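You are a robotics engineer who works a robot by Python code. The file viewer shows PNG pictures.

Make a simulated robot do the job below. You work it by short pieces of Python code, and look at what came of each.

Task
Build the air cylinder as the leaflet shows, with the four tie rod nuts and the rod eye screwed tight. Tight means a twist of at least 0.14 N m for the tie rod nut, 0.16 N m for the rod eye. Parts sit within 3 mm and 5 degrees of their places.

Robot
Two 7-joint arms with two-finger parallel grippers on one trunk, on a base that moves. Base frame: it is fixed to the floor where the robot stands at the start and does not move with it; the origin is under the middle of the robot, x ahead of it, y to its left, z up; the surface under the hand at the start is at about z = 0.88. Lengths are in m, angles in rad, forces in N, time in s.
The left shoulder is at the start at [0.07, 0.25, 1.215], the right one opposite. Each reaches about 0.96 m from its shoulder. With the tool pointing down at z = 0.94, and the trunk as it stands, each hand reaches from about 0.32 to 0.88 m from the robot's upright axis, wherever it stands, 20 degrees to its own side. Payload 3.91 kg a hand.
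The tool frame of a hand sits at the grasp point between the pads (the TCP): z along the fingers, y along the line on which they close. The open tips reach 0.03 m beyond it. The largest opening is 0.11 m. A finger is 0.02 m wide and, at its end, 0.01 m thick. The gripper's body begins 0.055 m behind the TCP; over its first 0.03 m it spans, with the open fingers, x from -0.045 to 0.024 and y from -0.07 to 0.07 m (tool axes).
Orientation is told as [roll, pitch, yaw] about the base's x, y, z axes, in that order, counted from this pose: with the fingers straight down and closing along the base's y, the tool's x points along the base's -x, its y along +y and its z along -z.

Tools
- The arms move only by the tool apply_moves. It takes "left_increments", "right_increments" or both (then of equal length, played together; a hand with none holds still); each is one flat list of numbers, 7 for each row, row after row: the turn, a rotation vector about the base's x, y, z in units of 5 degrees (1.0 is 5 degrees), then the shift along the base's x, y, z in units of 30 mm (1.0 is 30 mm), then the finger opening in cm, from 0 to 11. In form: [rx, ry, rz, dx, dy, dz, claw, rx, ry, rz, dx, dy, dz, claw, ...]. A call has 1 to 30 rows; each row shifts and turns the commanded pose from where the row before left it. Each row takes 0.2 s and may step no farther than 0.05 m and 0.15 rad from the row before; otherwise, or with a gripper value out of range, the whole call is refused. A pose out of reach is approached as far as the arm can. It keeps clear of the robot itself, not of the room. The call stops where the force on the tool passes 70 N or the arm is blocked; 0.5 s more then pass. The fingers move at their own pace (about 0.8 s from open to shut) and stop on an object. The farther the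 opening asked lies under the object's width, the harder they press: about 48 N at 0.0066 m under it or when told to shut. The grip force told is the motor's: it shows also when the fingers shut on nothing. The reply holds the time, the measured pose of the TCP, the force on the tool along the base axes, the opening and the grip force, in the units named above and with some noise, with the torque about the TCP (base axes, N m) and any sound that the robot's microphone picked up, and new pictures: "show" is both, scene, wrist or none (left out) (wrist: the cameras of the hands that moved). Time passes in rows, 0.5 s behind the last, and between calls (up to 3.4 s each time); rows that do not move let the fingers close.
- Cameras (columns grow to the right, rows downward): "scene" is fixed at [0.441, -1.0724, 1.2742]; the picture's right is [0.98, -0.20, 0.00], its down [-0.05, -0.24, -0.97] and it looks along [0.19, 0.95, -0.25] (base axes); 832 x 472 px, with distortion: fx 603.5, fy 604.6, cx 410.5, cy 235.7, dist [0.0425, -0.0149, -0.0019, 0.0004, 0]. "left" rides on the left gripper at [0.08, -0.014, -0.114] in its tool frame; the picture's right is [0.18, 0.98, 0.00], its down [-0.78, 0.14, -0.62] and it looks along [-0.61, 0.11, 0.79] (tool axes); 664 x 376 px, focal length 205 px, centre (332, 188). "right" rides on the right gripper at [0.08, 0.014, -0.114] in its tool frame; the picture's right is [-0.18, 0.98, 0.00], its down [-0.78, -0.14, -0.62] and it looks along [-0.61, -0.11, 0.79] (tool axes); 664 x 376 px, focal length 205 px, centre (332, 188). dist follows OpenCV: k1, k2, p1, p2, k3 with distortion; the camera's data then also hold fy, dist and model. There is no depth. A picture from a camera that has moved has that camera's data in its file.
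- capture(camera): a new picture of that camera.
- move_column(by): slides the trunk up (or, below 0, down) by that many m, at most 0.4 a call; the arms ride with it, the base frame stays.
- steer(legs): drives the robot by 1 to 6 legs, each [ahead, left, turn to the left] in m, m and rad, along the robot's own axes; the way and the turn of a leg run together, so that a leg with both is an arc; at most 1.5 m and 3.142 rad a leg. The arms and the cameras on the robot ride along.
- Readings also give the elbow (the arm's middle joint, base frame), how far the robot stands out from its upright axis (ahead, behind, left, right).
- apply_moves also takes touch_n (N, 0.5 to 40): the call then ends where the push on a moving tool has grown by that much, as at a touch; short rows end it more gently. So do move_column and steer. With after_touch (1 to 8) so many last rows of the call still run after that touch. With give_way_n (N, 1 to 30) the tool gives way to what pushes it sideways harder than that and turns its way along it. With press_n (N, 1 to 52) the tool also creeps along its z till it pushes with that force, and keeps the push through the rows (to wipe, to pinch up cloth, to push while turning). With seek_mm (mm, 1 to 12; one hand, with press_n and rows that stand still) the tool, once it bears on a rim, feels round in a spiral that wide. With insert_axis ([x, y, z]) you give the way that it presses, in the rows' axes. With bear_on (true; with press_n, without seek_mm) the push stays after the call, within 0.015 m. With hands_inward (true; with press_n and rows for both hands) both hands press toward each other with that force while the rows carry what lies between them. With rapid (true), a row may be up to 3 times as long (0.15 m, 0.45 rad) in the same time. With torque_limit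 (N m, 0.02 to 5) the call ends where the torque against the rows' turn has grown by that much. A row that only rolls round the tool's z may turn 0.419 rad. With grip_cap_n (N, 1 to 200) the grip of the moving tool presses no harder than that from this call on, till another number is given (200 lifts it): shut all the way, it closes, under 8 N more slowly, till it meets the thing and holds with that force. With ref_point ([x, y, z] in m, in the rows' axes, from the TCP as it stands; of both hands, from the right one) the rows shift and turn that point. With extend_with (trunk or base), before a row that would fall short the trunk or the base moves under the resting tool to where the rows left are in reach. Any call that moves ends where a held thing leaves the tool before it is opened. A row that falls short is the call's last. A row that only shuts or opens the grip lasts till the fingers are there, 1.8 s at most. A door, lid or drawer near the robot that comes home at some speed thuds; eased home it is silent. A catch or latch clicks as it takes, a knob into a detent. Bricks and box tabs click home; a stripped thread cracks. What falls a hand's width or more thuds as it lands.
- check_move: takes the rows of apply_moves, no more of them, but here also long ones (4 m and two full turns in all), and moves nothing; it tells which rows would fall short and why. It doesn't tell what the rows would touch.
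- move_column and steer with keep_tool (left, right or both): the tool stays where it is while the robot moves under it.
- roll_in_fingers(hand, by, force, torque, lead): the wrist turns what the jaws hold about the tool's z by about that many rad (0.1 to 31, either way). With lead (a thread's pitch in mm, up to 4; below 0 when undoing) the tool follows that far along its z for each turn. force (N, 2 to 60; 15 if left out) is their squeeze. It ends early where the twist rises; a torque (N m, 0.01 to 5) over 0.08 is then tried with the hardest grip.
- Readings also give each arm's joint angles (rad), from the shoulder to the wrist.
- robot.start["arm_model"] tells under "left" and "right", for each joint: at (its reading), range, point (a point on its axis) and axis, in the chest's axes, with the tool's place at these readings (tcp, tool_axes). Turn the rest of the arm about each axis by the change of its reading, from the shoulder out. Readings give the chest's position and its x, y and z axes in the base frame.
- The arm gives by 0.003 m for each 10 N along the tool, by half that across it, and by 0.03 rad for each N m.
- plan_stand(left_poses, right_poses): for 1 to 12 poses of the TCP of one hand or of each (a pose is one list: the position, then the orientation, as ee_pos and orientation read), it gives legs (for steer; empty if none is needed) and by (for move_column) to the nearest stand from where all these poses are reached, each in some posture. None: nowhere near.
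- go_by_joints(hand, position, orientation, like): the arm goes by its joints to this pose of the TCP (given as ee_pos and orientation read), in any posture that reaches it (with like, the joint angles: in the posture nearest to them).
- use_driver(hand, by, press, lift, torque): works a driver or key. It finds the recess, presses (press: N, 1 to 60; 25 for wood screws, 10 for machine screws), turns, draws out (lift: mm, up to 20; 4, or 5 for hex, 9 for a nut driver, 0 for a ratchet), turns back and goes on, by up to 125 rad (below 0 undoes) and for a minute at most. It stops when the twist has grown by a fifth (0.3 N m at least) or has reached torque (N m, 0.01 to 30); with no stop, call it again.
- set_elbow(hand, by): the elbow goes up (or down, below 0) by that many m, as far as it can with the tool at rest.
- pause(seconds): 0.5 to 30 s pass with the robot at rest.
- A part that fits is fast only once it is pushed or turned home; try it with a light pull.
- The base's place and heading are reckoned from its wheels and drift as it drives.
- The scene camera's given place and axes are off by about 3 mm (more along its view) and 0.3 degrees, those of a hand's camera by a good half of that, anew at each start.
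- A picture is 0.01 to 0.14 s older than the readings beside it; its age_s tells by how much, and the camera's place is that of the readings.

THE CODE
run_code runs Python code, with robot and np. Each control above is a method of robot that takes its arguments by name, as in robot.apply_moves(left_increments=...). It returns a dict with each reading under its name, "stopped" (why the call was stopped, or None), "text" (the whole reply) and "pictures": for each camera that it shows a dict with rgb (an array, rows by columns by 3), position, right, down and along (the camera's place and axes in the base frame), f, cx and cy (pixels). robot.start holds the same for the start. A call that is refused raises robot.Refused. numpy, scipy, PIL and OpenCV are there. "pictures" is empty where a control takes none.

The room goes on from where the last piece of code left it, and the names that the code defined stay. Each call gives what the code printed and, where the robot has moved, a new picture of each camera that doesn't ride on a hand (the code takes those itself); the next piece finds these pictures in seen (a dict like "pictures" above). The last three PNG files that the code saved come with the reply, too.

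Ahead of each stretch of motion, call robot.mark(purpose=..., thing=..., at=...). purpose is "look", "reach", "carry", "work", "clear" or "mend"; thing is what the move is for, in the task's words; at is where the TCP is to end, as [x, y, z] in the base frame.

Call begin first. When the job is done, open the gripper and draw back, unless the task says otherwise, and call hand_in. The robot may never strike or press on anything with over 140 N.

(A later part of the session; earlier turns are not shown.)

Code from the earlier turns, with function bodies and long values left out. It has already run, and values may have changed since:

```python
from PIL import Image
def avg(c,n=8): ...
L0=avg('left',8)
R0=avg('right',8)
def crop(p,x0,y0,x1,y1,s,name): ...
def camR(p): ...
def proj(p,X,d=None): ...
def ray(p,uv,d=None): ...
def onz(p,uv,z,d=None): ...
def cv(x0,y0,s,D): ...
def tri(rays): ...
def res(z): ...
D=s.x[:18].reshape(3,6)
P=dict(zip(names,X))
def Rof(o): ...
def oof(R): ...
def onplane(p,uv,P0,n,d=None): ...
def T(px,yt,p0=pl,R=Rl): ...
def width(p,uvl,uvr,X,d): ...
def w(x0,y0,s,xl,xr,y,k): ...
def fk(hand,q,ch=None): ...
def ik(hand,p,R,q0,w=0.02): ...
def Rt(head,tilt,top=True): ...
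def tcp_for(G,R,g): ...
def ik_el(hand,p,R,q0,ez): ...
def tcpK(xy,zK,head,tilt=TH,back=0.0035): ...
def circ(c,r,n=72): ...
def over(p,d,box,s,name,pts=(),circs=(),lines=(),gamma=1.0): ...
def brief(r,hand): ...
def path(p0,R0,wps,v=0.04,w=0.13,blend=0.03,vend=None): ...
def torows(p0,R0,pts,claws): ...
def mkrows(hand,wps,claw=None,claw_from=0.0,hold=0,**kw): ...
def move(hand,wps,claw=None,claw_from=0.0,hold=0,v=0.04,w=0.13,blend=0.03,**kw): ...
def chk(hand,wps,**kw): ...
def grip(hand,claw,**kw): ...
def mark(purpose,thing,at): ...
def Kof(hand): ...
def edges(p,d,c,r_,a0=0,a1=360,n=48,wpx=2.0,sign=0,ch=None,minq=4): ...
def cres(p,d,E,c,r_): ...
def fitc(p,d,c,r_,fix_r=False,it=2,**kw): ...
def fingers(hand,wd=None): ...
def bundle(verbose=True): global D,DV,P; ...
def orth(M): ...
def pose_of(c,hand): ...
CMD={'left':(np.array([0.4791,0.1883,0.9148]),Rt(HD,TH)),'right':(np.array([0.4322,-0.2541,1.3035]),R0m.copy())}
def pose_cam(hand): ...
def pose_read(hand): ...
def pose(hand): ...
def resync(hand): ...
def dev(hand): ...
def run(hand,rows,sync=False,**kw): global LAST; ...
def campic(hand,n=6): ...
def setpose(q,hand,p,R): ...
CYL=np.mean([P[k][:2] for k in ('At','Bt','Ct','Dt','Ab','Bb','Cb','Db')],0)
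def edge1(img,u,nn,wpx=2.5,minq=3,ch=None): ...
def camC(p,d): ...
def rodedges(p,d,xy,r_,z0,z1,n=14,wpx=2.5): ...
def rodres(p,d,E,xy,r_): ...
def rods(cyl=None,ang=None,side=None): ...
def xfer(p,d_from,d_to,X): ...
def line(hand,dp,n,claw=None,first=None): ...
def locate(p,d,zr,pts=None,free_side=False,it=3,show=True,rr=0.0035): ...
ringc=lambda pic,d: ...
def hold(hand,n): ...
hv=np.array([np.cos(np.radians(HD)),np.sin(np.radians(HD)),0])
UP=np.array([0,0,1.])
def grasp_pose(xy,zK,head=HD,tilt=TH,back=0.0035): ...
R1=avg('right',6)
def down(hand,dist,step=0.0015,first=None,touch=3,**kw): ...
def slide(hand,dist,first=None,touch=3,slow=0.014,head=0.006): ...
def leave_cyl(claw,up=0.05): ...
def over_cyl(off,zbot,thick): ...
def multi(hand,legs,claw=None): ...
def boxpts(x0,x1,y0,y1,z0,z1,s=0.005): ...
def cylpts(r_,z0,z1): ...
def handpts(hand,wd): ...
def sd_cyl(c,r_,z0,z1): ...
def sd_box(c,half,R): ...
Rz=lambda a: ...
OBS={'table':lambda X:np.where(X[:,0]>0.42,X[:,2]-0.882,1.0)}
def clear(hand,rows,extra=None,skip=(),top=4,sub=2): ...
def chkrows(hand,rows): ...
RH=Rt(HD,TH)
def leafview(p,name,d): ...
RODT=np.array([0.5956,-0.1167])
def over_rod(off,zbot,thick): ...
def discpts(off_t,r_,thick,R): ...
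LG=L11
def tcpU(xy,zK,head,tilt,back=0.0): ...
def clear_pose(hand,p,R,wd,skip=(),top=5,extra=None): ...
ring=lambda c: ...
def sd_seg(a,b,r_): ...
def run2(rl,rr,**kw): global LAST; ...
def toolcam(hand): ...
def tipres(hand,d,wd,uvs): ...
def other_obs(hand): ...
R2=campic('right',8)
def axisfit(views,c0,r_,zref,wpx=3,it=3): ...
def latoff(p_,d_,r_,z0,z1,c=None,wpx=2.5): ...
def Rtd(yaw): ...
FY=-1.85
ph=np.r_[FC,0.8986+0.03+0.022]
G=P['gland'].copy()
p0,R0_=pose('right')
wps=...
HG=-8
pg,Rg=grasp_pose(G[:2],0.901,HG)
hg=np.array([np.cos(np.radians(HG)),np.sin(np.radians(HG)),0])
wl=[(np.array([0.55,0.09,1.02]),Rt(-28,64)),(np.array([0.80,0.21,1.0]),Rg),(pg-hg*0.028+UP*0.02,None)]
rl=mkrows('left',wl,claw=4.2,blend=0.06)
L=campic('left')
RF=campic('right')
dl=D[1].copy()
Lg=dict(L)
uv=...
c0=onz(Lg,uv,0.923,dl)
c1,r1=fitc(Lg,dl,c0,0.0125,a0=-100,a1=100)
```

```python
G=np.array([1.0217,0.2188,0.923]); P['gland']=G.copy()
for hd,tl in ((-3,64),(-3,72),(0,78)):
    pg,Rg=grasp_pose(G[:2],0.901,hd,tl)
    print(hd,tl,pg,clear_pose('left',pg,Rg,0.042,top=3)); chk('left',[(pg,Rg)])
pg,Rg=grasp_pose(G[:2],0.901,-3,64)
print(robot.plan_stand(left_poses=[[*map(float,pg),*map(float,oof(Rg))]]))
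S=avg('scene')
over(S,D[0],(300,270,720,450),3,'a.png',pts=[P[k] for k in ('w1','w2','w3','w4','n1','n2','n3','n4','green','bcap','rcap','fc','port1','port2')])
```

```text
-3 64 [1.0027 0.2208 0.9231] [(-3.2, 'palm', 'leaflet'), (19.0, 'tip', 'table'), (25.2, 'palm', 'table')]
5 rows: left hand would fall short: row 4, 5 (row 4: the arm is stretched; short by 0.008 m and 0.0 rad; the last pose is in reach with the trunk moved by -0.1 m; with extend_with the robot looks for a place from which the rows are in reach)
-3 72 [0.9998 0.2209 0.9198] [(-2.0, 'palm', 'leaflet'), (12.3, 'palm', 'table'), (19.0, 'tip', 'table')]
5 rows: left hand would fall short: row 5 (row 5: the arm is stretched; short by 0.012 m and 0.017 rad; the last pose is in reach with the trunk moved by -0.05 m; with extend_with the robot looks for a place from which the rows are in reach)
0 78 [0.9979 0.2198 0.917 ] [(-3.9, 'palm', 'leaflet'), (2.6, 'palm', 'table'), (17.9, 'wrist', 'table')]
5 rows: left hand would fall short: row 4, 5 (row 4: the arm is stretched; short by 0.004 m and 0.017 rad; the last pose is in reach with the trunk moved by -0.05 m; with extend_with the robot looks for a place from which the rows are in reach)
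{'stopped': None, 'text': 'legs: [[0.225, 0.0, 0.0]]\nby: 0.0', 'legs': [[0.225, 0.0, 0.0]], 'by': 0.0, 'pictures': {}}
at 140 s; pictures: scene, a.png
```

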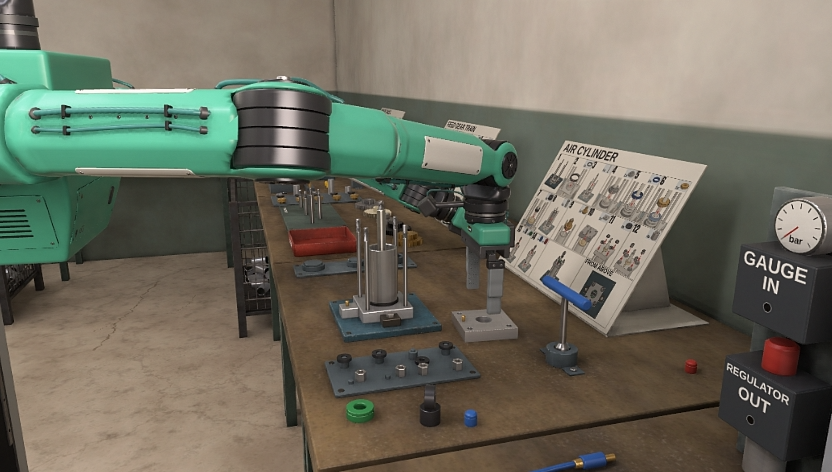

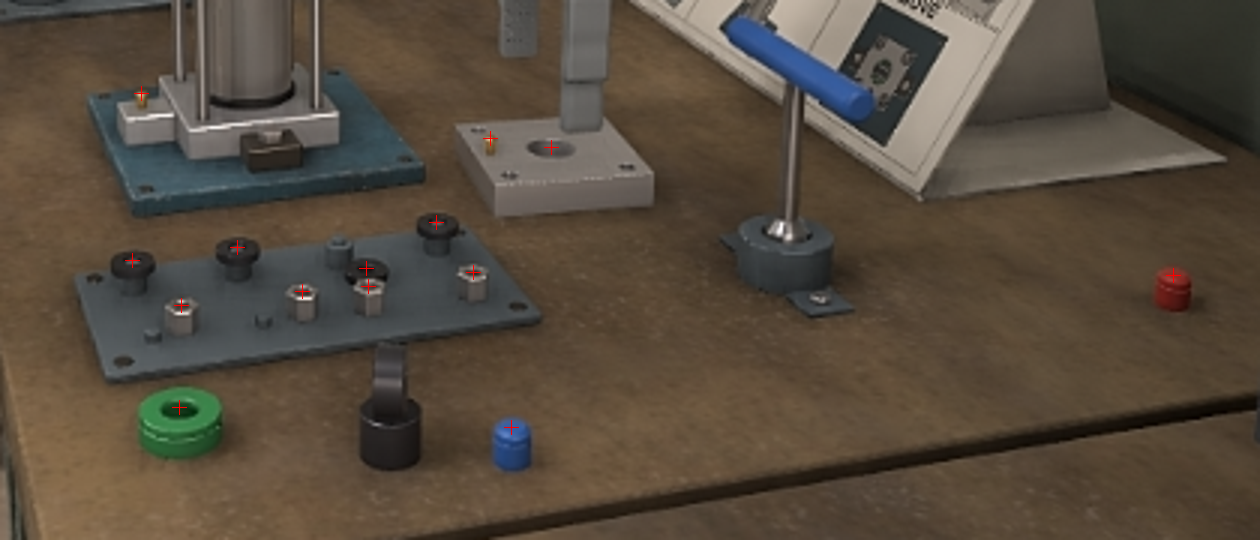

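```python
def plane(p,a,b):
    C,v1=ray(p,a,dl);_,v2=ray(p,b,dl);n=np.cross(v1,v2);return n/np.linalg.norm(n),C
n1,C1=plane(Lg,(876/2,0),(779/2,355/2)); n2,C2=plane(LG,(561/2,0),(589/2,229/2))
for z in (0.882,0.95,1.0,1.05):
    A=np.array([n1[:2],n2[:2]]); b=np.array([n1@C1-n1[2]*z,n2@C2-n2[2]*z]); print(z,np.linalg.solve(A,b))
for hd in (-10,-15,-20,-25):
    pg,Rg=grasp_pose(G[:2],0.901,hd,64); print(hd,clear_pose('left',pg,Rg,0.042,top=3))
def ok(hand,wps,b):
    w=[(p-np.array([b,0,0]),R) for p,R in wps]
    rows=mkrows(hand,w,v=0.12,w=0.4)
    return robot.check_move(**{hand+'_increments':[float(x) for x in rows[:30].ravel()]})['text'][:110]
for b in (0.06,0.10,0.14):
    print('b',b)
    pg,Rg=grasp_pose(G[:2],0.901,-20,64); print('  gland',ok('left',[(pg,Rg),(pg+UP*0.05,None)],b))
    pc,Rc=grasp_pose(CYL,1.012); print('  place',ok('left',[(np.array([0.7,0.1,1.14]),None),(pc+UP*0.1,Rc),(pc,None),(pc+UP*0.05-hv*0.08,None)],b))
    for hd,tl in ((-15,20),(10,25),(0,12),(15,35)):
        pr,Rr=tcpU(P['rcap'][:2],0.885,hd,tl); print('  red',hd,tl,clear_pose('right',pr,Rr,0.03,top=2,skip=('table',)),ok('right',[(pr+UP*0.1,Rr),(pr,None)],b))
```

```text
0.882 [0.8876 0.1529]
0.95 [0.9303 0.1545]
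1.0 [0.9618 0.1558]
1.05 [0.9932 0.157 ]
-10 [(4.8, 'palm', 'leaflet'), (19.0, 'tip', 'table'), (25.2, 'palm', 'table')]
-15 [(11.4, 'palm', 'leaflet'), (19.0, 'tip', 'table'), (25.2, 'palm', 'table')]
-20 [(18.7, 'palm', 'leaflet'), (19.0, 'tip', 'table'), (25.2, 'palm', 'table')]
-25 [(19.0, 'tip', 'table'), (25.2, 'palm', 'table'), (26.3, 'palm', 'leaflet')]
b 0.06
  gland every row is in reach
  place every row is in reach
  red -15 20 [(10.6, 'cam', 'Thandle'), (24.7, 'cam', 'Tshaft')] right hand would fall short: row 3, 4, 5 (row 3: joint 4, 7 at its end (1 is at the shoulder); short by 0.024 
  red 10 25 [(-6.2, 'cam', 'Thandle'), (48.7, 'cam', 'Tshaft')] right hand would fall short: row 3, 4, 5 (row 3: joint 7 at its end (1 is at the shoulder); short by 0.067 m a
  red 0 12 [(26.4, 'cam', 'Thandle'), (42.4, 'cam', 'Tshaft')] right hand would fall short: row 3, 4, 5 (row 3: joint 7 at its end (1 is at the shoulder); short by 0.082 m a
  red 15 35 [(4.9, 'cam', 'Thandle'), (32.0, 'wrist', 'Thandle')] right hand would fall short: row 3, 4, 5 (row 3: joint 7 at its end (1 is at the shoulder); short by 0.061 m a
b 0.1
  gland every row is in reach
  place every row is in reach
  red -15 20 [(10.6, 'cam', 'Thandle'), (24.7, 'cam', 'Tshaft')] every row is in reach
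  red 10 25 [(-6.2, 'cam', 'Thandle'), (48.7, 'cam', 'Tshaft')] right hand would fall short: row 3, 4, 5 (row 3: joint 7 at its end (1 is at the shoulder); short by 0.032 m a
  red 0 12 [(26.4, 'cam', 'Thandle'), (42.4, 'cam', 'Tshaft')] right hand would fall short: row 3, 4, 5 (row 3: joint 7 at its end (1 is at the shoulder); short by 0.035 m a
  red 15 35 [(4.9, 'cam', 'Thandle'), (32.0, 'wrist', 'Thandle')] right hand would fall short: row 3, 4, 5 (row 3: joint 7 at its end (1 is at the shoulder); short by 0.032 m a
b 0.14
  gland every row is in reach
  place left hand would fall short: row 9 (row 9: joint 4 at its end (1 is at the shoulder); short by 0.016 m and 0.0 
  red -15 20 [(10.6, 'cam', 'Thandle'), (24.7, 'cam', 'Tshaft')] every row is in reach
  red 10 25 [(-6.2, 'cam', 'Thandle'), (48.7, 'cam', 'Tshaft')] right hand would fall short: row 4, 5 (row 4: joint 7 at its end (1 is at the shoulder); short by 0.033 m and 
  red 0 12 [(26.4, 'cam', 'Thandle'), (42.4, 'cam', 'Tshaft')] right hand would fall short: row 5 (row 5: joint 7 at its end (1 is at the shoulder); short by 0.028 m and 0.0
  red 15 35 [(4.9, 'cam', 'Thandle'), (32.0, 'wrist', 'Thandle')] right hand would fall short: row 3, 4, 5 (row 3: joint 7 at its end (1 is at the shoulder); short by 0.005 m a
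at 140 s; pictures: scene
```

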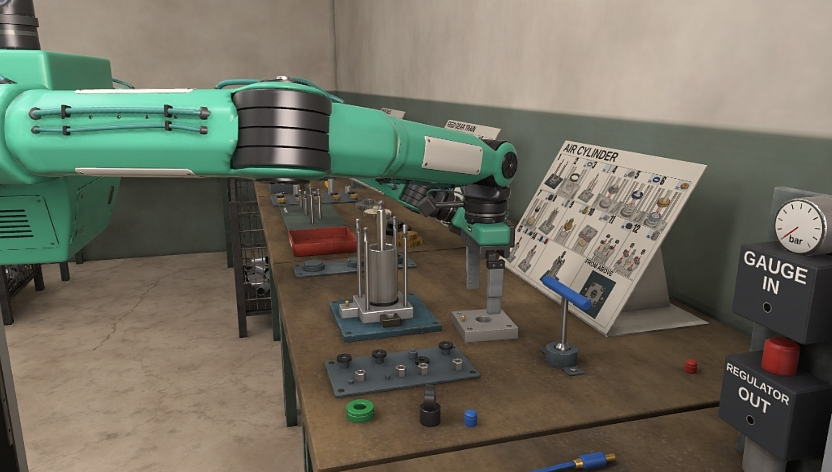

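```python
print([l for l in robot.start['text'].split('\n') if 'stands' in l or 'ee_pos' in l or 'robot x' in l])
for uv in ((312,462),(290,360),(272,290),(262,235)): print(onz(S,uv,0.882,D[0]))
im=Image.new('RGB',(1328,752))
for i,p in enumerate((L0,R0,R1,R2)): im.paste(Image.fromarray(p['rgb']),((i%2)*664,(i//2)*376)); print(p['position'],p['along'])
im.save('a.png')
crop(S,200,200,400,472,4,'b.png')
```

```text
['left_ee_pos: [0.5931, 0.1191, 1.2592]', 'right_ee_pos: [0.4323, -0.2552, 1.3037]', 'robot x, y, heading: [0.0002, -0.0015, 0.004]', 'stands out: [0.647, 0.29, 0.499, 0.638]']
[ 0.4569 -0.497   0.882 ]
[ 0.438  -0.2469  0.882 ]
[0.409  0.0684 0.882 ]
[0.3787 0.5152 0.882 ]
[0.5142 0.1033 1.3725] [ 0.6045  0.11   -0.7889]
[ 0.3516 -0.2399  1.417 ] [ 0.6055 -0.1085 -0.7885]
[ 0.3531 -0.2399  1.4166] [ 0.6042 -0.1062 -0.7897]
[ 0.4846 -0.2236  1.0822] [ 0.7303  0.6748 -0.1068]
at 140 s; pictures: a.png, b.png
```

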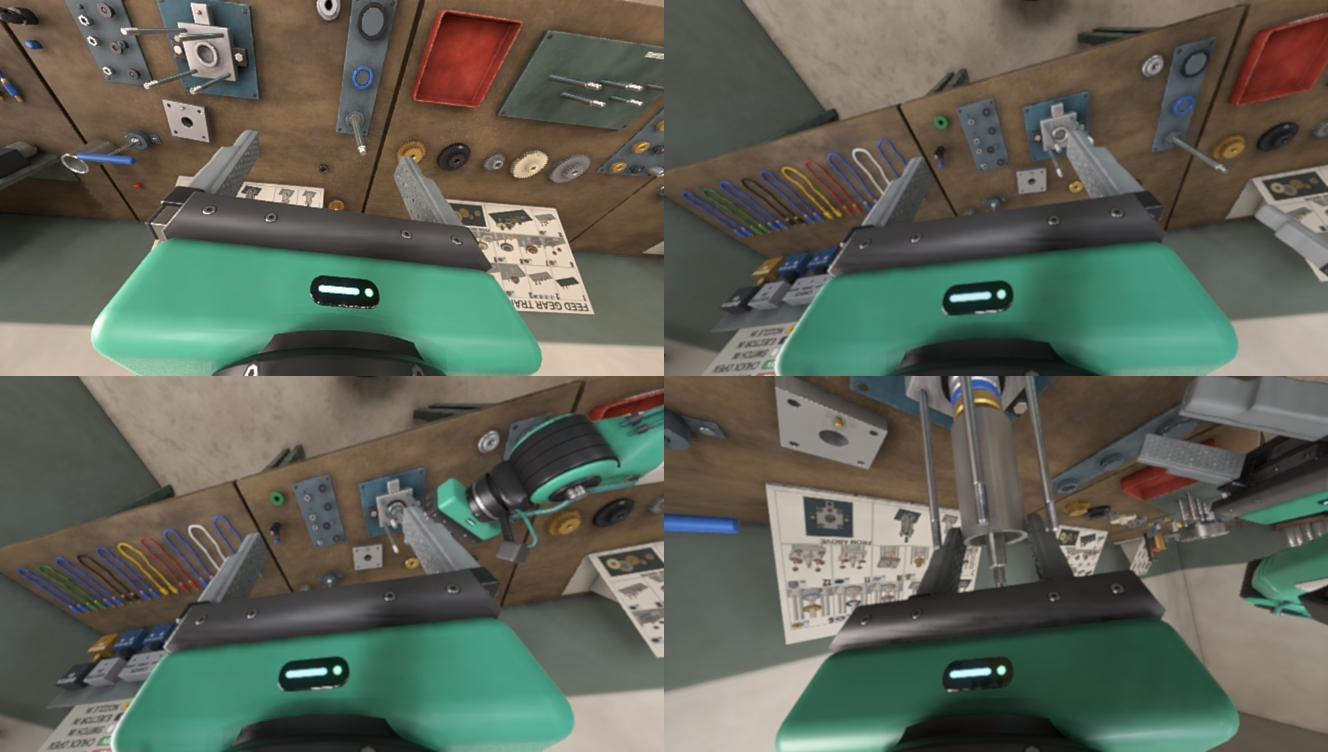

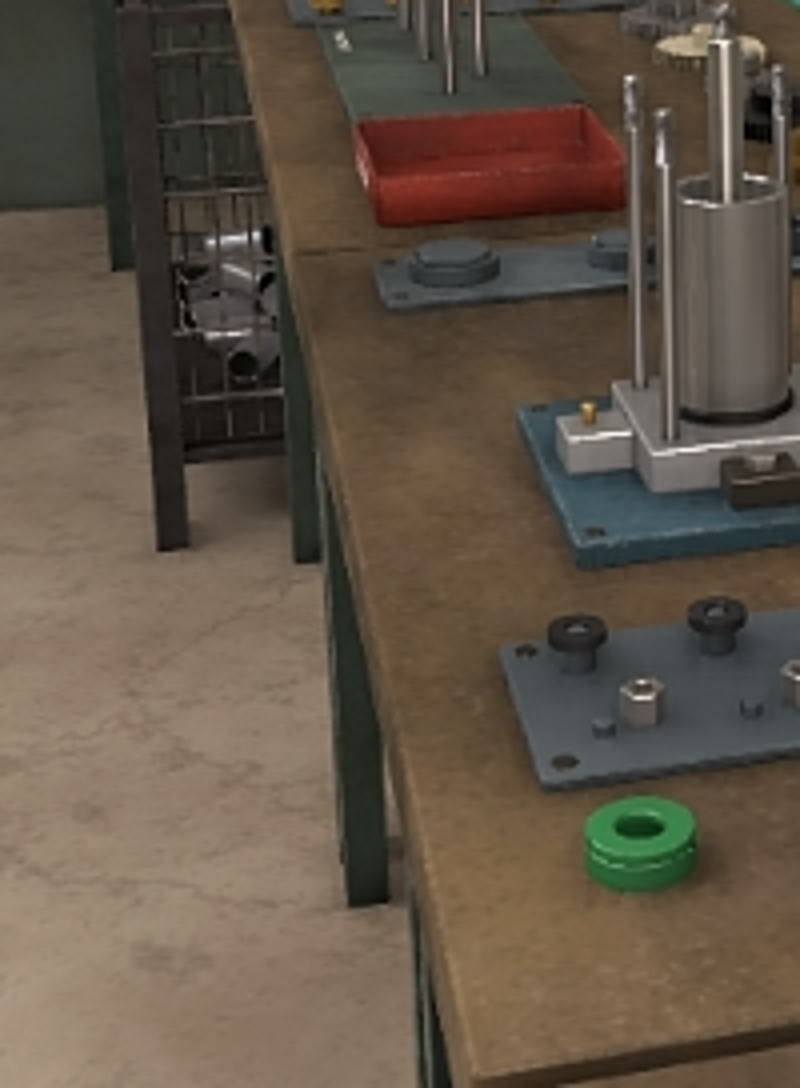

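```python
HG=-22
pg,Rg=grasp_pose(G[:2],0.901,HG); hg=np.array([np.cos(np.radians(HG)),np.sin(np.radians(HG)),0])
phov=pg-hg*0.022+UP*0.016
mark('reach','gland',phov)
RF0=RF
LAST=robot.steer(legs=[[0.10,0,0]],keep_tool='both')
print(LAST['text'])
for h in ('left','right'): dev(h); resync(h)
print(CMD)
rl=mkrows('left',[(np.array([0.94,0.236,0.947]),Rt(-19,64)),(phov,Rg)],v=0.03); clear('left',rl); chkrows('left',rl)
```

```text
time_s: 143.3
left_ee_pos: [0.9048, 0.2075, 0.9436]
left_orientation: [0.015, 1.111, 3.01]
left_ft_force: [-0.4, -0.5, 0.4]
left_torque: [-0.06, -0.01, -0.02]
left_grip_width: 0.042
left_finger_force: 0.0
left_joint angles: [1.391, 0.672, -1.78, 1.497, 0.201, -0.668, -1.606]
left_elbow: [0.488, 0.4831, 1.1539]
right_ee_pos: [0.7444, -0.1982, 0.962]
right_orientation: [-0.001, 0.003, -0.035]
right_ft_force: [1.2, -0.1, -0.2]
right_torque: [-0.01, 0.04, -0.01]
right_grip_width: 0.1065
right_finger_force: 0.0
right_joint angles: [1.649, 0.632, -1.843, 1.56, -1.506, 1.347, -2.194]
right_elbow: [0.4997, -0.473, 1.238]
trunk travel left (down, up): [-0.65, 0.29]
robot x, y, heading: [0.0971, -0.0026, -0.003]
stands out: [0.84, 0.29, 0.564, 0.552]
chest position: [0.1032, -0.0006, 1.2146]
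chest axes: [[1.0, 0.0, -0.0047], [0.0, 1.0, -0.0001], [0.0047, 0.0001, 1.0]]
   cmd [0.9066 0.2065 0.9431] cam-cmd [-2.7 -1.5 -0.2] [-6.  7. -5.] read-cmd [-1.8  1.   0.5] [-6.  7. -5.]
   cmd [ 0.7476 -0.198   0.9626] cam-cmd [-2.6  1.4 -1.9] [-1.  1. -3.] read-cmd [-3.2 -0.2 -0.6] [-1.  3. -3.]
{'left': (array([0.9044, 0.2063, 0.9433]), array([[ 0.4402, -0.1445,  0.8862],
       [-0.0582, -0.9895, -0.1324],
       [ 0.896 ,  0.0067, -0.444 ]])), 'right': (array([ 0.7447, -0.1974,  0.9614]), array([[-0.9994,  0.0352, -0.0021],
       [ 0.0352,  0.9994, -0.001 ],
       [ 0.0021, -0.001 , -1.    ]]))}
clearance: [(('tip', 'leaflet'), np.float64(18.5), 0), (('finger', 'leaflet'), np.float64(29.6), 0), (('tip', 'table'), np.float64(35.0), 4), (('palm', 'table'), np.float64(41.2), 4)] of 5
every row is in reach
at 143 s; pictures: scene
```

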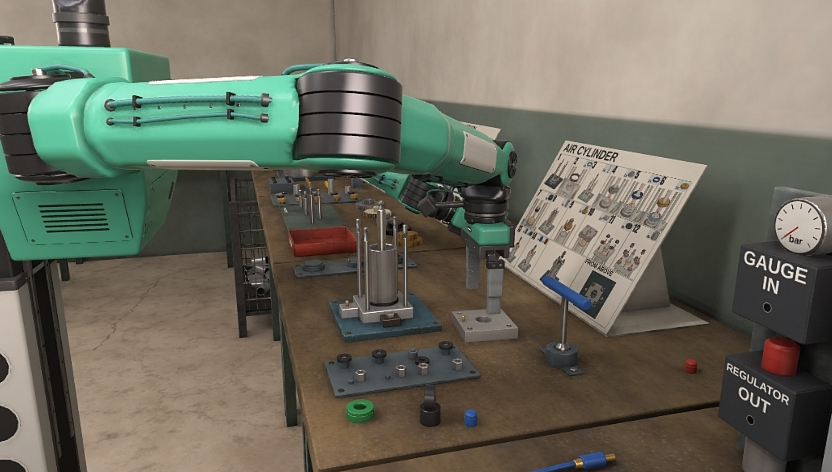

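```python
run('left',rl)
L=campic('left'); 
cg,rg_=fitc(L,dl,G,0.0068,wpx=4,it=3)
cg2,_=fitc(L,dl,cg,0.012,a0=-120,a1=80)
cf,_=fitc(L,dl,np.r_[cg[:2],0.897],0.025,a0=30,a1=290)
over(L,dl,(260,80,400,220),7,'a.png',circs=[(cg,rg_),(cg,0.012),(np.r_[cg[:2],0.897],0.025)],lines=fingers('left'))
uv=proj(L,cg,dl)[0]; uv0=proj(Lg,[1.0219,0.2188,0.923],dl)[0]; print(tri([ray(L,uv,dl),ray(Lg,uv0,dl)]))
```

```text
t=144.7 stop=None left p=[0.9844 0.2352 0.94  ] o=[0.005 1.119 2.76 ] F=[0.3, -0.3, 0.6] T=[0.01, -0.02, 0.0] w=0.042 gf=0.1 q=[ 1.48  0.56 -1.96  1.08  0.38 -0.11 -1.75] el=[0.51 0.45 1.18]
   > left joints allow a turn about the tool's z of: [3.142, -6.283]
   cmd [0.984  0.2351 0.9391] cam-cmd [ 0.2 -0.3  0.5] [-3.  0. -2.] read-cmd [0.4 0.1 0.9] [-3. -1. -2.]
fit [1.0231 0.2203 0.923 ] dia 13.79 n 48 med res mm 0.091
fit [1.0229 0.22   0.923 ] dia 24.0 n 48 med res mm 0.095
fit [1.0225 0.2209 0.897 ] dia 49.21 n 44 med res mm 0.117
[1.0256 0.2188 0.9198]
at 145 s; pictures: scene, a.png
```

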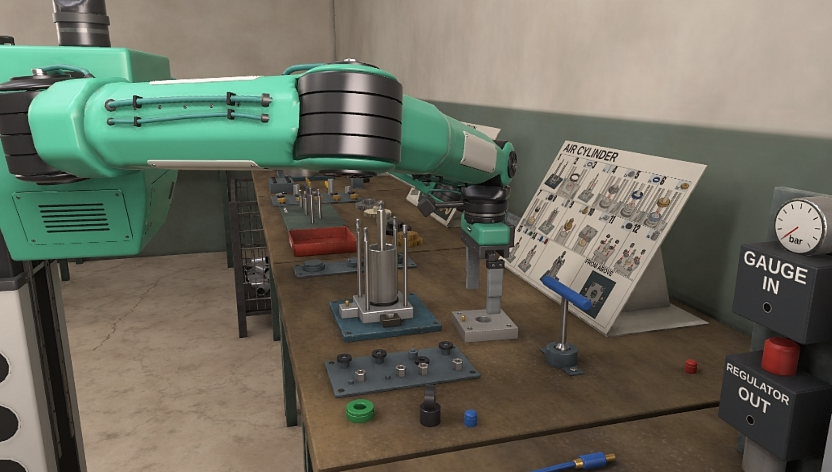

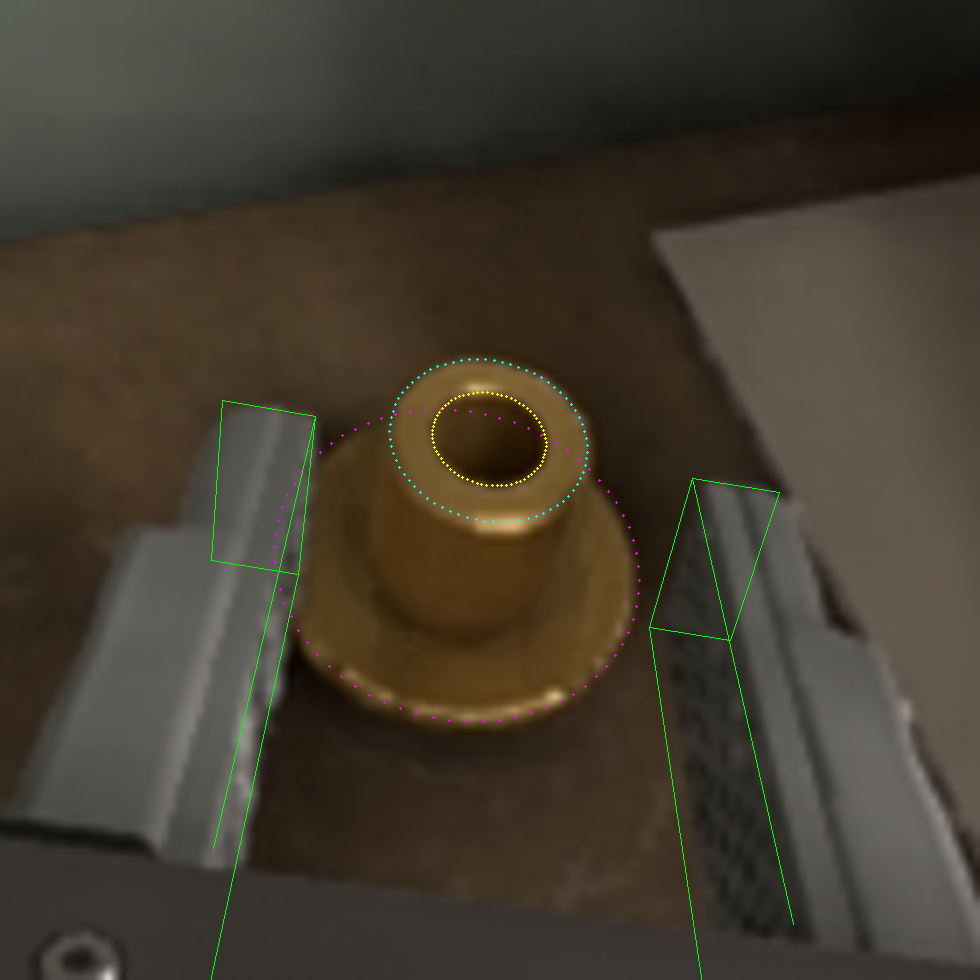

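```python
pg,Rg=grasp_pose([1.024,0.2197],0.9005,HG,back=0.0045)
mark('reach','gland',pg)
move('left',[(pg,Rg)],v=0.015)
grip('left',1.6,grip_cap_n=35)
L=campic('left'); L16=L
for z in (0.919,0.921,0.923):
    c0=onz(L,proj(L,[1.024,0.2197,0.921],dl)[0],z,dl)
    cg,rg_=fitc(L,dl,c0,0.007,wpx=3.5,it=3); cg2,r2_=fitc(L,dl,cg,0.0122,a0=-100,a1=60)
over(L,dl,(270,110,390,230),8,'a.png',circs=[(cg,rg_),(cg2,r2_),(np.r_[cg[:2],0.897],0.025)],lines=fingers('left'))
```

```text
t=145.9 stop=None left p=[1.0079 0.227  0.924 ] o=[0.003 1.119 2.761] F=[0.0, -0.3, -0.1] T=[0.0, -0.02, -0.02] w=0.042 gf=0.1 q=[ 1.45  0.47 -2.    0.92  0.4  -0.04 -1.73] el=[0.53 0.41 1.17]
   > left joints allow a turn about the tool's z of: [3.316, -6.283]
   cmd [1.0076 0.2274 0.9226] cam-cmd [ 0.5 -0.4  0.4] [-2.  0. -1.] read-cmd [ 0.3 -0.4  1.4] [-2. -1.  1.]
t=147.4 stop=None left p=[1.008  0.2272 0.9234] o=[0.003 1.117 2.758] F=[0.5, -0.2, 0.0] T=[0.03, -0.05, -0.02] w=0.0252 gf=28.4 q=[ 1.46  0.47 -2.    0.92  0.4  -0.04 -1.73] el=[0.53 0.41 1.16]
   > left joints allow a turn about the tool's z of: [3.316, -6.283]
   cmd [1.0076 0.2274 0.9226] cam-cmd [ 1.1 -0.7  0.7] [-0.  1. -3.] read-cmd [ 0.4 -0.2  0.8] [-1.  1. -2.]
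fit [1.0255 0.2193 0.919 ] dia 14.24 n 48 med res mm 0.08
fit [1.0254 0.2193 0.919 ] dia 24.95 n 47 med res mm 0.099
fit [1.0243 0.22   0.921 ] dia 14.01 n 48 med res mm 0.079
fit [1.0242 0.2201 0.921 ] dia 24.54 n 46 med res mm 0.09
fit [1.0231 0.2207 0.923 ] dia 13.78 n 48 med res mm 0.078
fit [1.0229 0.2209 0.923 ] dia 24.32 n 47 med res mm 0.145
at 147 s; pictures: scene, a.png
```

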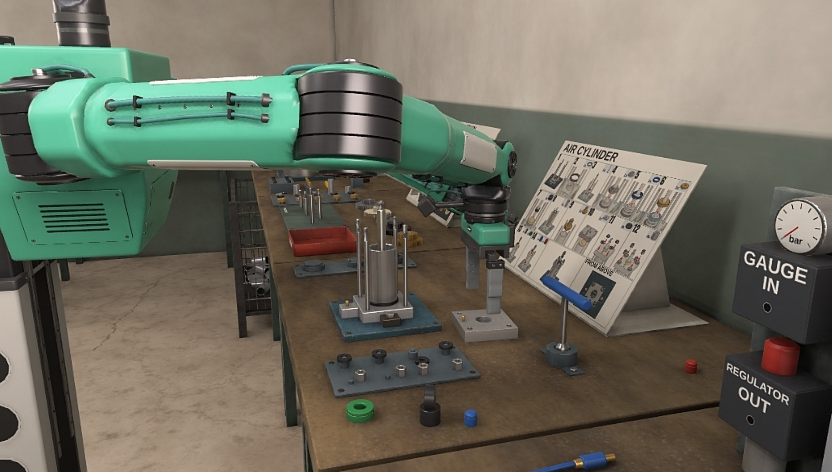

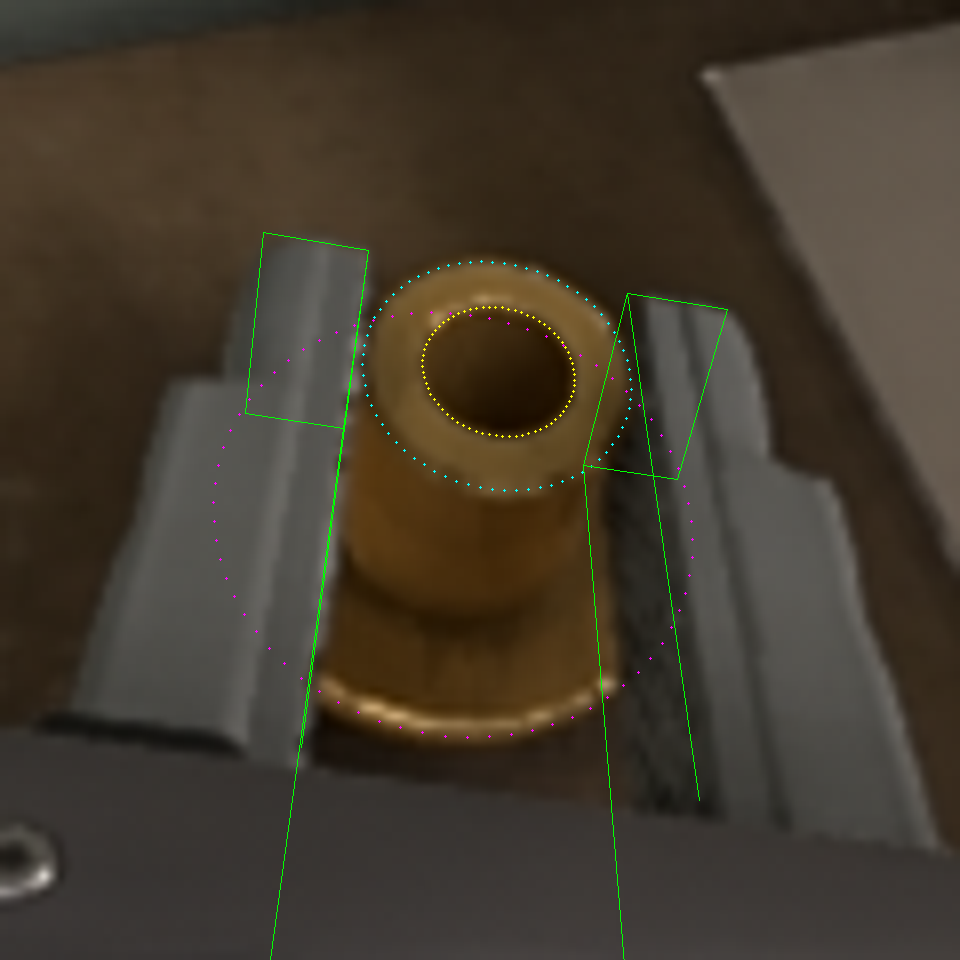

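```python
p0,R0_=pose('left')
offG_t=R0_.T@(np.array([1.0249,0.2197,0.920])-p0); HGL=0.038
offG=RH@offG_t; print(offG)
load=np.array([R0_.T@(np.array([1.0249+r*np.cos(a),0.2197+r*np.sin(a),z])-p0) for r,z in ((0.02,0.882),(0.025,0.892),(0.025,0.897)) for a in np.linspace(0,6.28,24)])
OBS['righthand']=other_obs('right')
pt=over_rod(offG,1.094,HGL)
wl=[(p0+UP*0.035-hg*0.006,None),(np.array([0.86,0.21,1.05]),Rt(-26,64)),(np.array([0.62,-0.04,1.165]),RH),(pt+UP*0.022,None),(pt,None)]
rl=mkrows('left',wl,blend=0.05); clear('left',rl,extra=load,top=6); chkrows('left',rl)
mark('carry','gland',pt)
run('left',rl)
L=campic('left'); S=avg('scene',12)
crop(L,240,90,440,260,5,'a.png'); crop(S,340,150,430,270,8,'b.png')
```

```text
[ 0.0138 -0.0129 -0.0026]
clearance: [(('load', 'table'), np.float64(7.7), 0), (('load', 'rod'), np.float64(15.5), 18), (('palm', 'leaflet'), np.float64(23.0), 0), (('tip', 'table'), np.float64(26.2), 0), (('tip', 'rod'), np.float64(29.1), 18), (('tip', 'leaflet'), np.float64(30.3), 3)] of 19
every row is in reach
t=152.4 stop=None left p=[ 0.5828 -0.1039  1.1356] o=[0.001 1.113 2.423] F=[-0.1, 0.7, -2.6] T=[0.01, 0.04, -0.01] w=0.0252 gf=27.9 q=[ 1.89  0.3  -1.83  2.25  0.5  -1.08 -1.44] el=[0.53 0.35 1.33]
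   > left joints allow a turn about the tool's z of: [2.793, -4.363]
   cmd [ 0.5818 -0.1038  1.1346] cam-cmd [ 1.4 -0.6 -1.1] [ 3.  2. -4.] read-cmd [ 1.  -0.1  1. ] [ 2.  3. -4.]
at 152 s; pictures: scene, a.png, b.png
```

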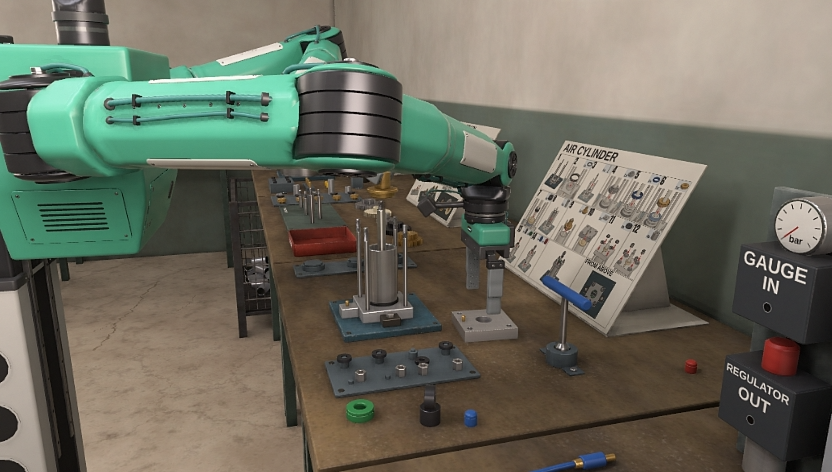

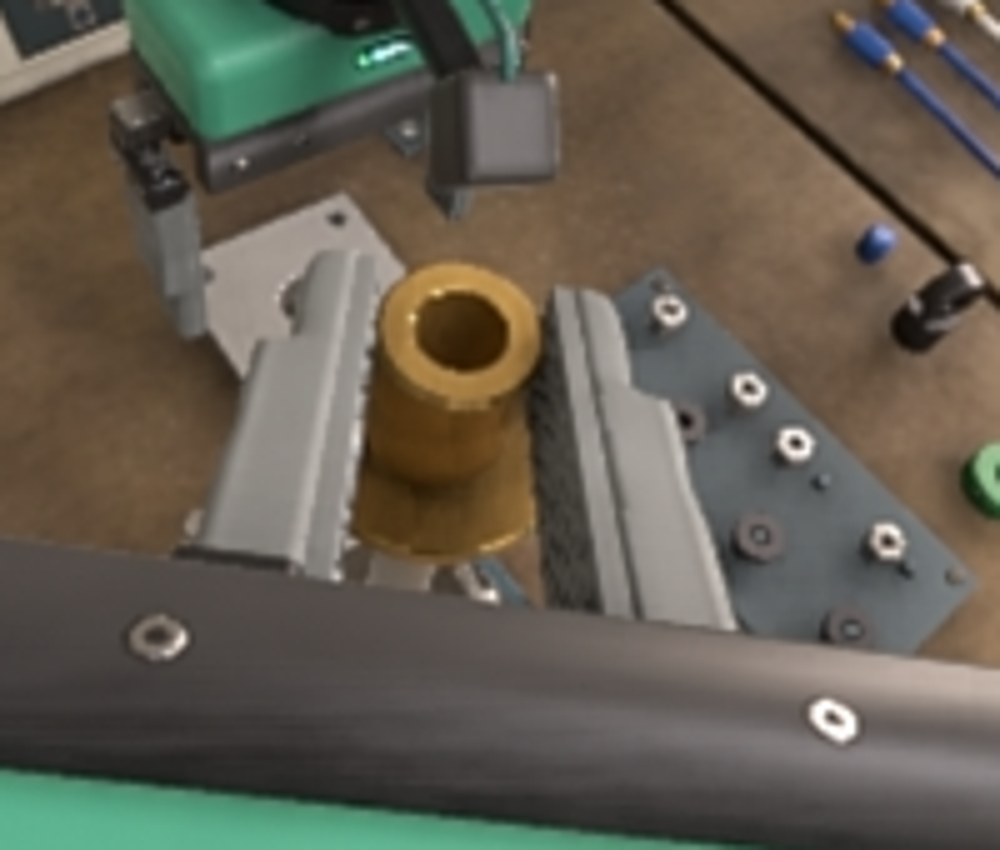

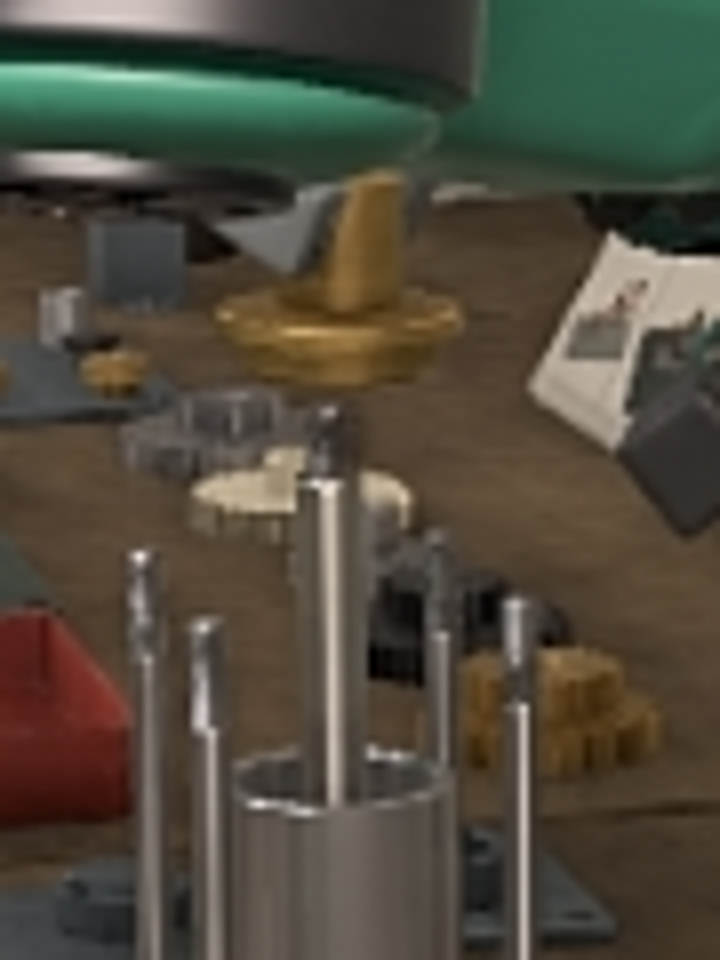

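```python
def vlines(c,r_,z0,z1,p,d):
    C=camC(p,d); v=np.array(c[:2])-C[:2]; v/=np.linalg.norm(v); n=np.array([-v[1],v[0]])
    return [[np.r_[c[:2]+s*n*r_,z0],np.r_[c[:2]+s*n*r_,z1]] for s in (-1,1)]
p0,_=pose('left'); gt=p0+offG
cg,_r=fitc(L,dl,gt,0.007,wpx=3)
lm=('w2','w1','n1','n2','n3','n4','t2','t3','bcap','fB')
over(L,dl,(280,120,440,230),8,'a.png',pts=[P[k] for k in lm]+[np.r_[v,1.049] for v in rods().values()],circs=[(cg,0.007),(np.r_[cg[:2],cg[2]-0.025],0.025),(np.r_[CYL,1.004],0.0253)],lines=vlines(CYL,0.007,1.0,1.0695,L,dl))
over(S,D[0],(350,165,415,260),10,'b.png',circs=[(np.r_[cg[:2],cg[2]-0.025],0.025),(np.r_[cg[:2],cg[2]-0.038],0.02),(np.r_[CYL,1.004],0.0253),(np.r_[CYL,1.0695],0.007)],pts=[np.r_[v,1.049] for v in rods().values()])
```

```text
fit [ 0.5957 -0.1169  1.132 ] dia 14.12 n 48 med res mm 0.074
at 152 s; pictures: a.png, b.png
```

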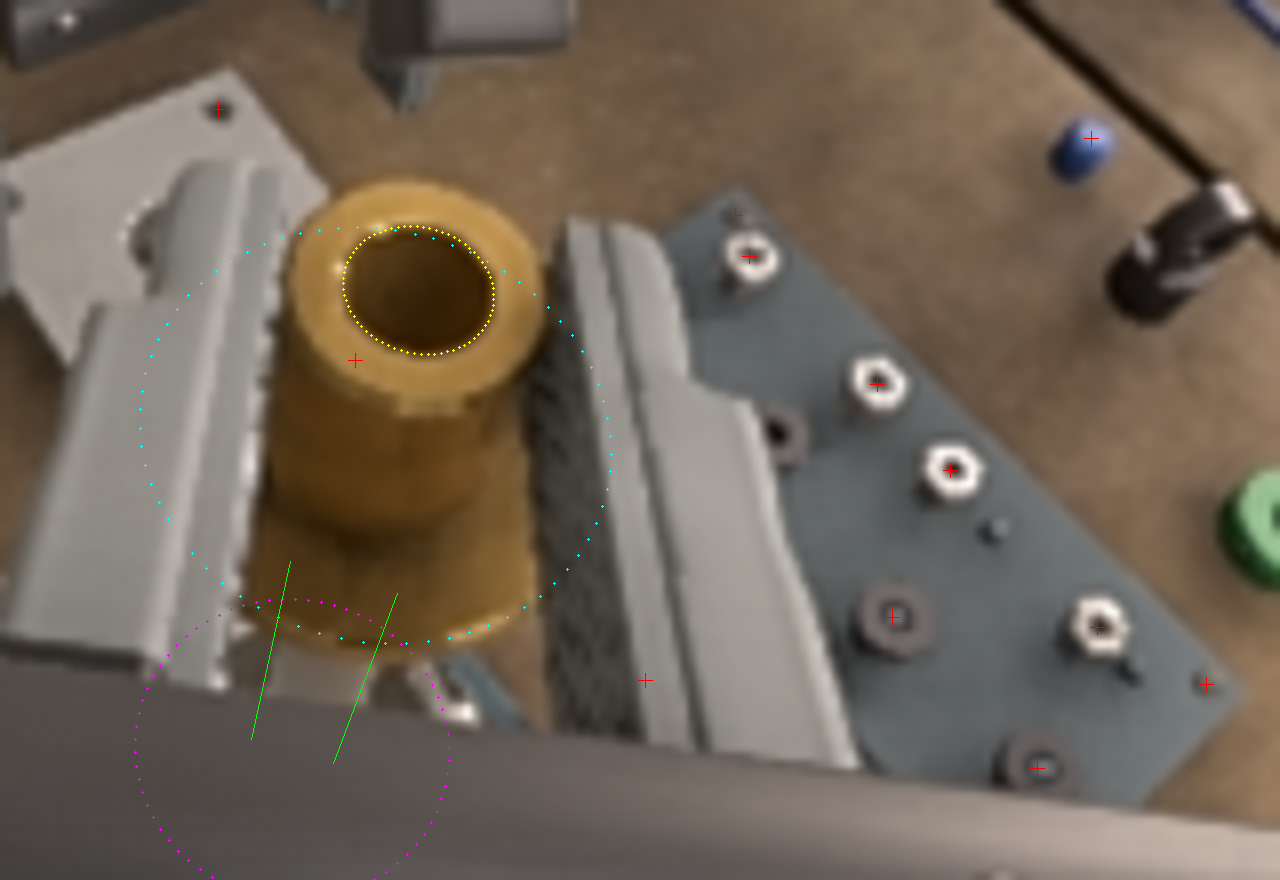

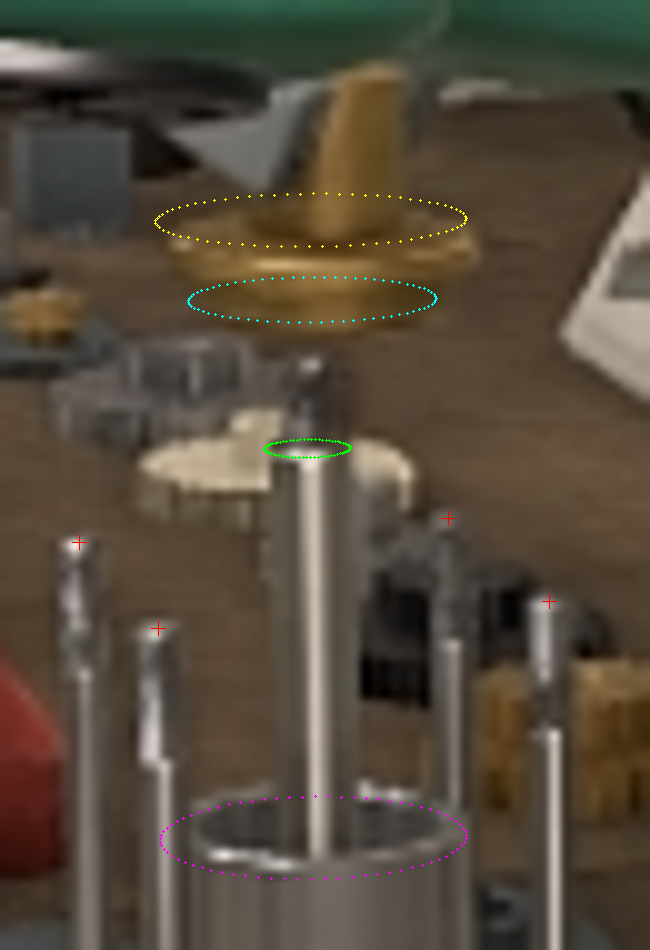

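```python
p0,_=pose('left'); mark('carry','gland',p0+np.array([-0.0023,-0.0003,-0.030]))
down('left',0.030,step=0.002,first=[-0.0023,-0.0003,0],touch=2)
L=campic('left'); S=avg('scene',12)
p0,_=pose('left'); gt=p0+offG
cg,_r=fitc(L,dl,gt,0.007,wpx=3)
over(L,dl,(280,120,440,230),8,'a.png',pts=[P[k] for k in lm]+[np.r_[v,1.049] for v in rods().values()],circs=[(cg,0.007),(np.r_[CYL,1.006],0.0253)],lines=vlines(CYL,0.007,1.0,1.0695,L,dl))
over(S,D[0],(350,165,415,260),10,'b.png',circs=[(np.r_[RODT,cg[2]-0.028],0.025),(np.r_[CYL,1.006],0.0253)],pts=[np.r_[v,1.049] for v in rods().values()])
```

```text
t=156.1 stop=None left p=[ 0.5803 -0.1038  1.1059] o=[0.001 1.113 2.425] F=[0.0, 0.0, -3.3] T=[-0.02, 0.06, -0.03] w=0.0252 gf=28.4 q=[ 1.83  0.29 -1.88  2.25  0.41 -1.1  -1.41] el=[0.55 0.35 1.31]
   > left joints allow a turn about the tool's z of: [2.443, -4.189]
   cmd [ 0.5795 -0.1041  1.1046] cam-cmd [ 0.6  0.3 -0. ] [ 2.  5. -4.] read-cmd [0.8 0.3 1.3] [ 2.  3. -2.]
   went down 30.0 mm; cmd [ 0.5795 -0.1041  1.1046]
fit [ 0.5934 -0.1172  1.102 ] dia 14.13 n 48 med res mm 0.076
at 156 s; pictures: scene, a.png, b.png
```

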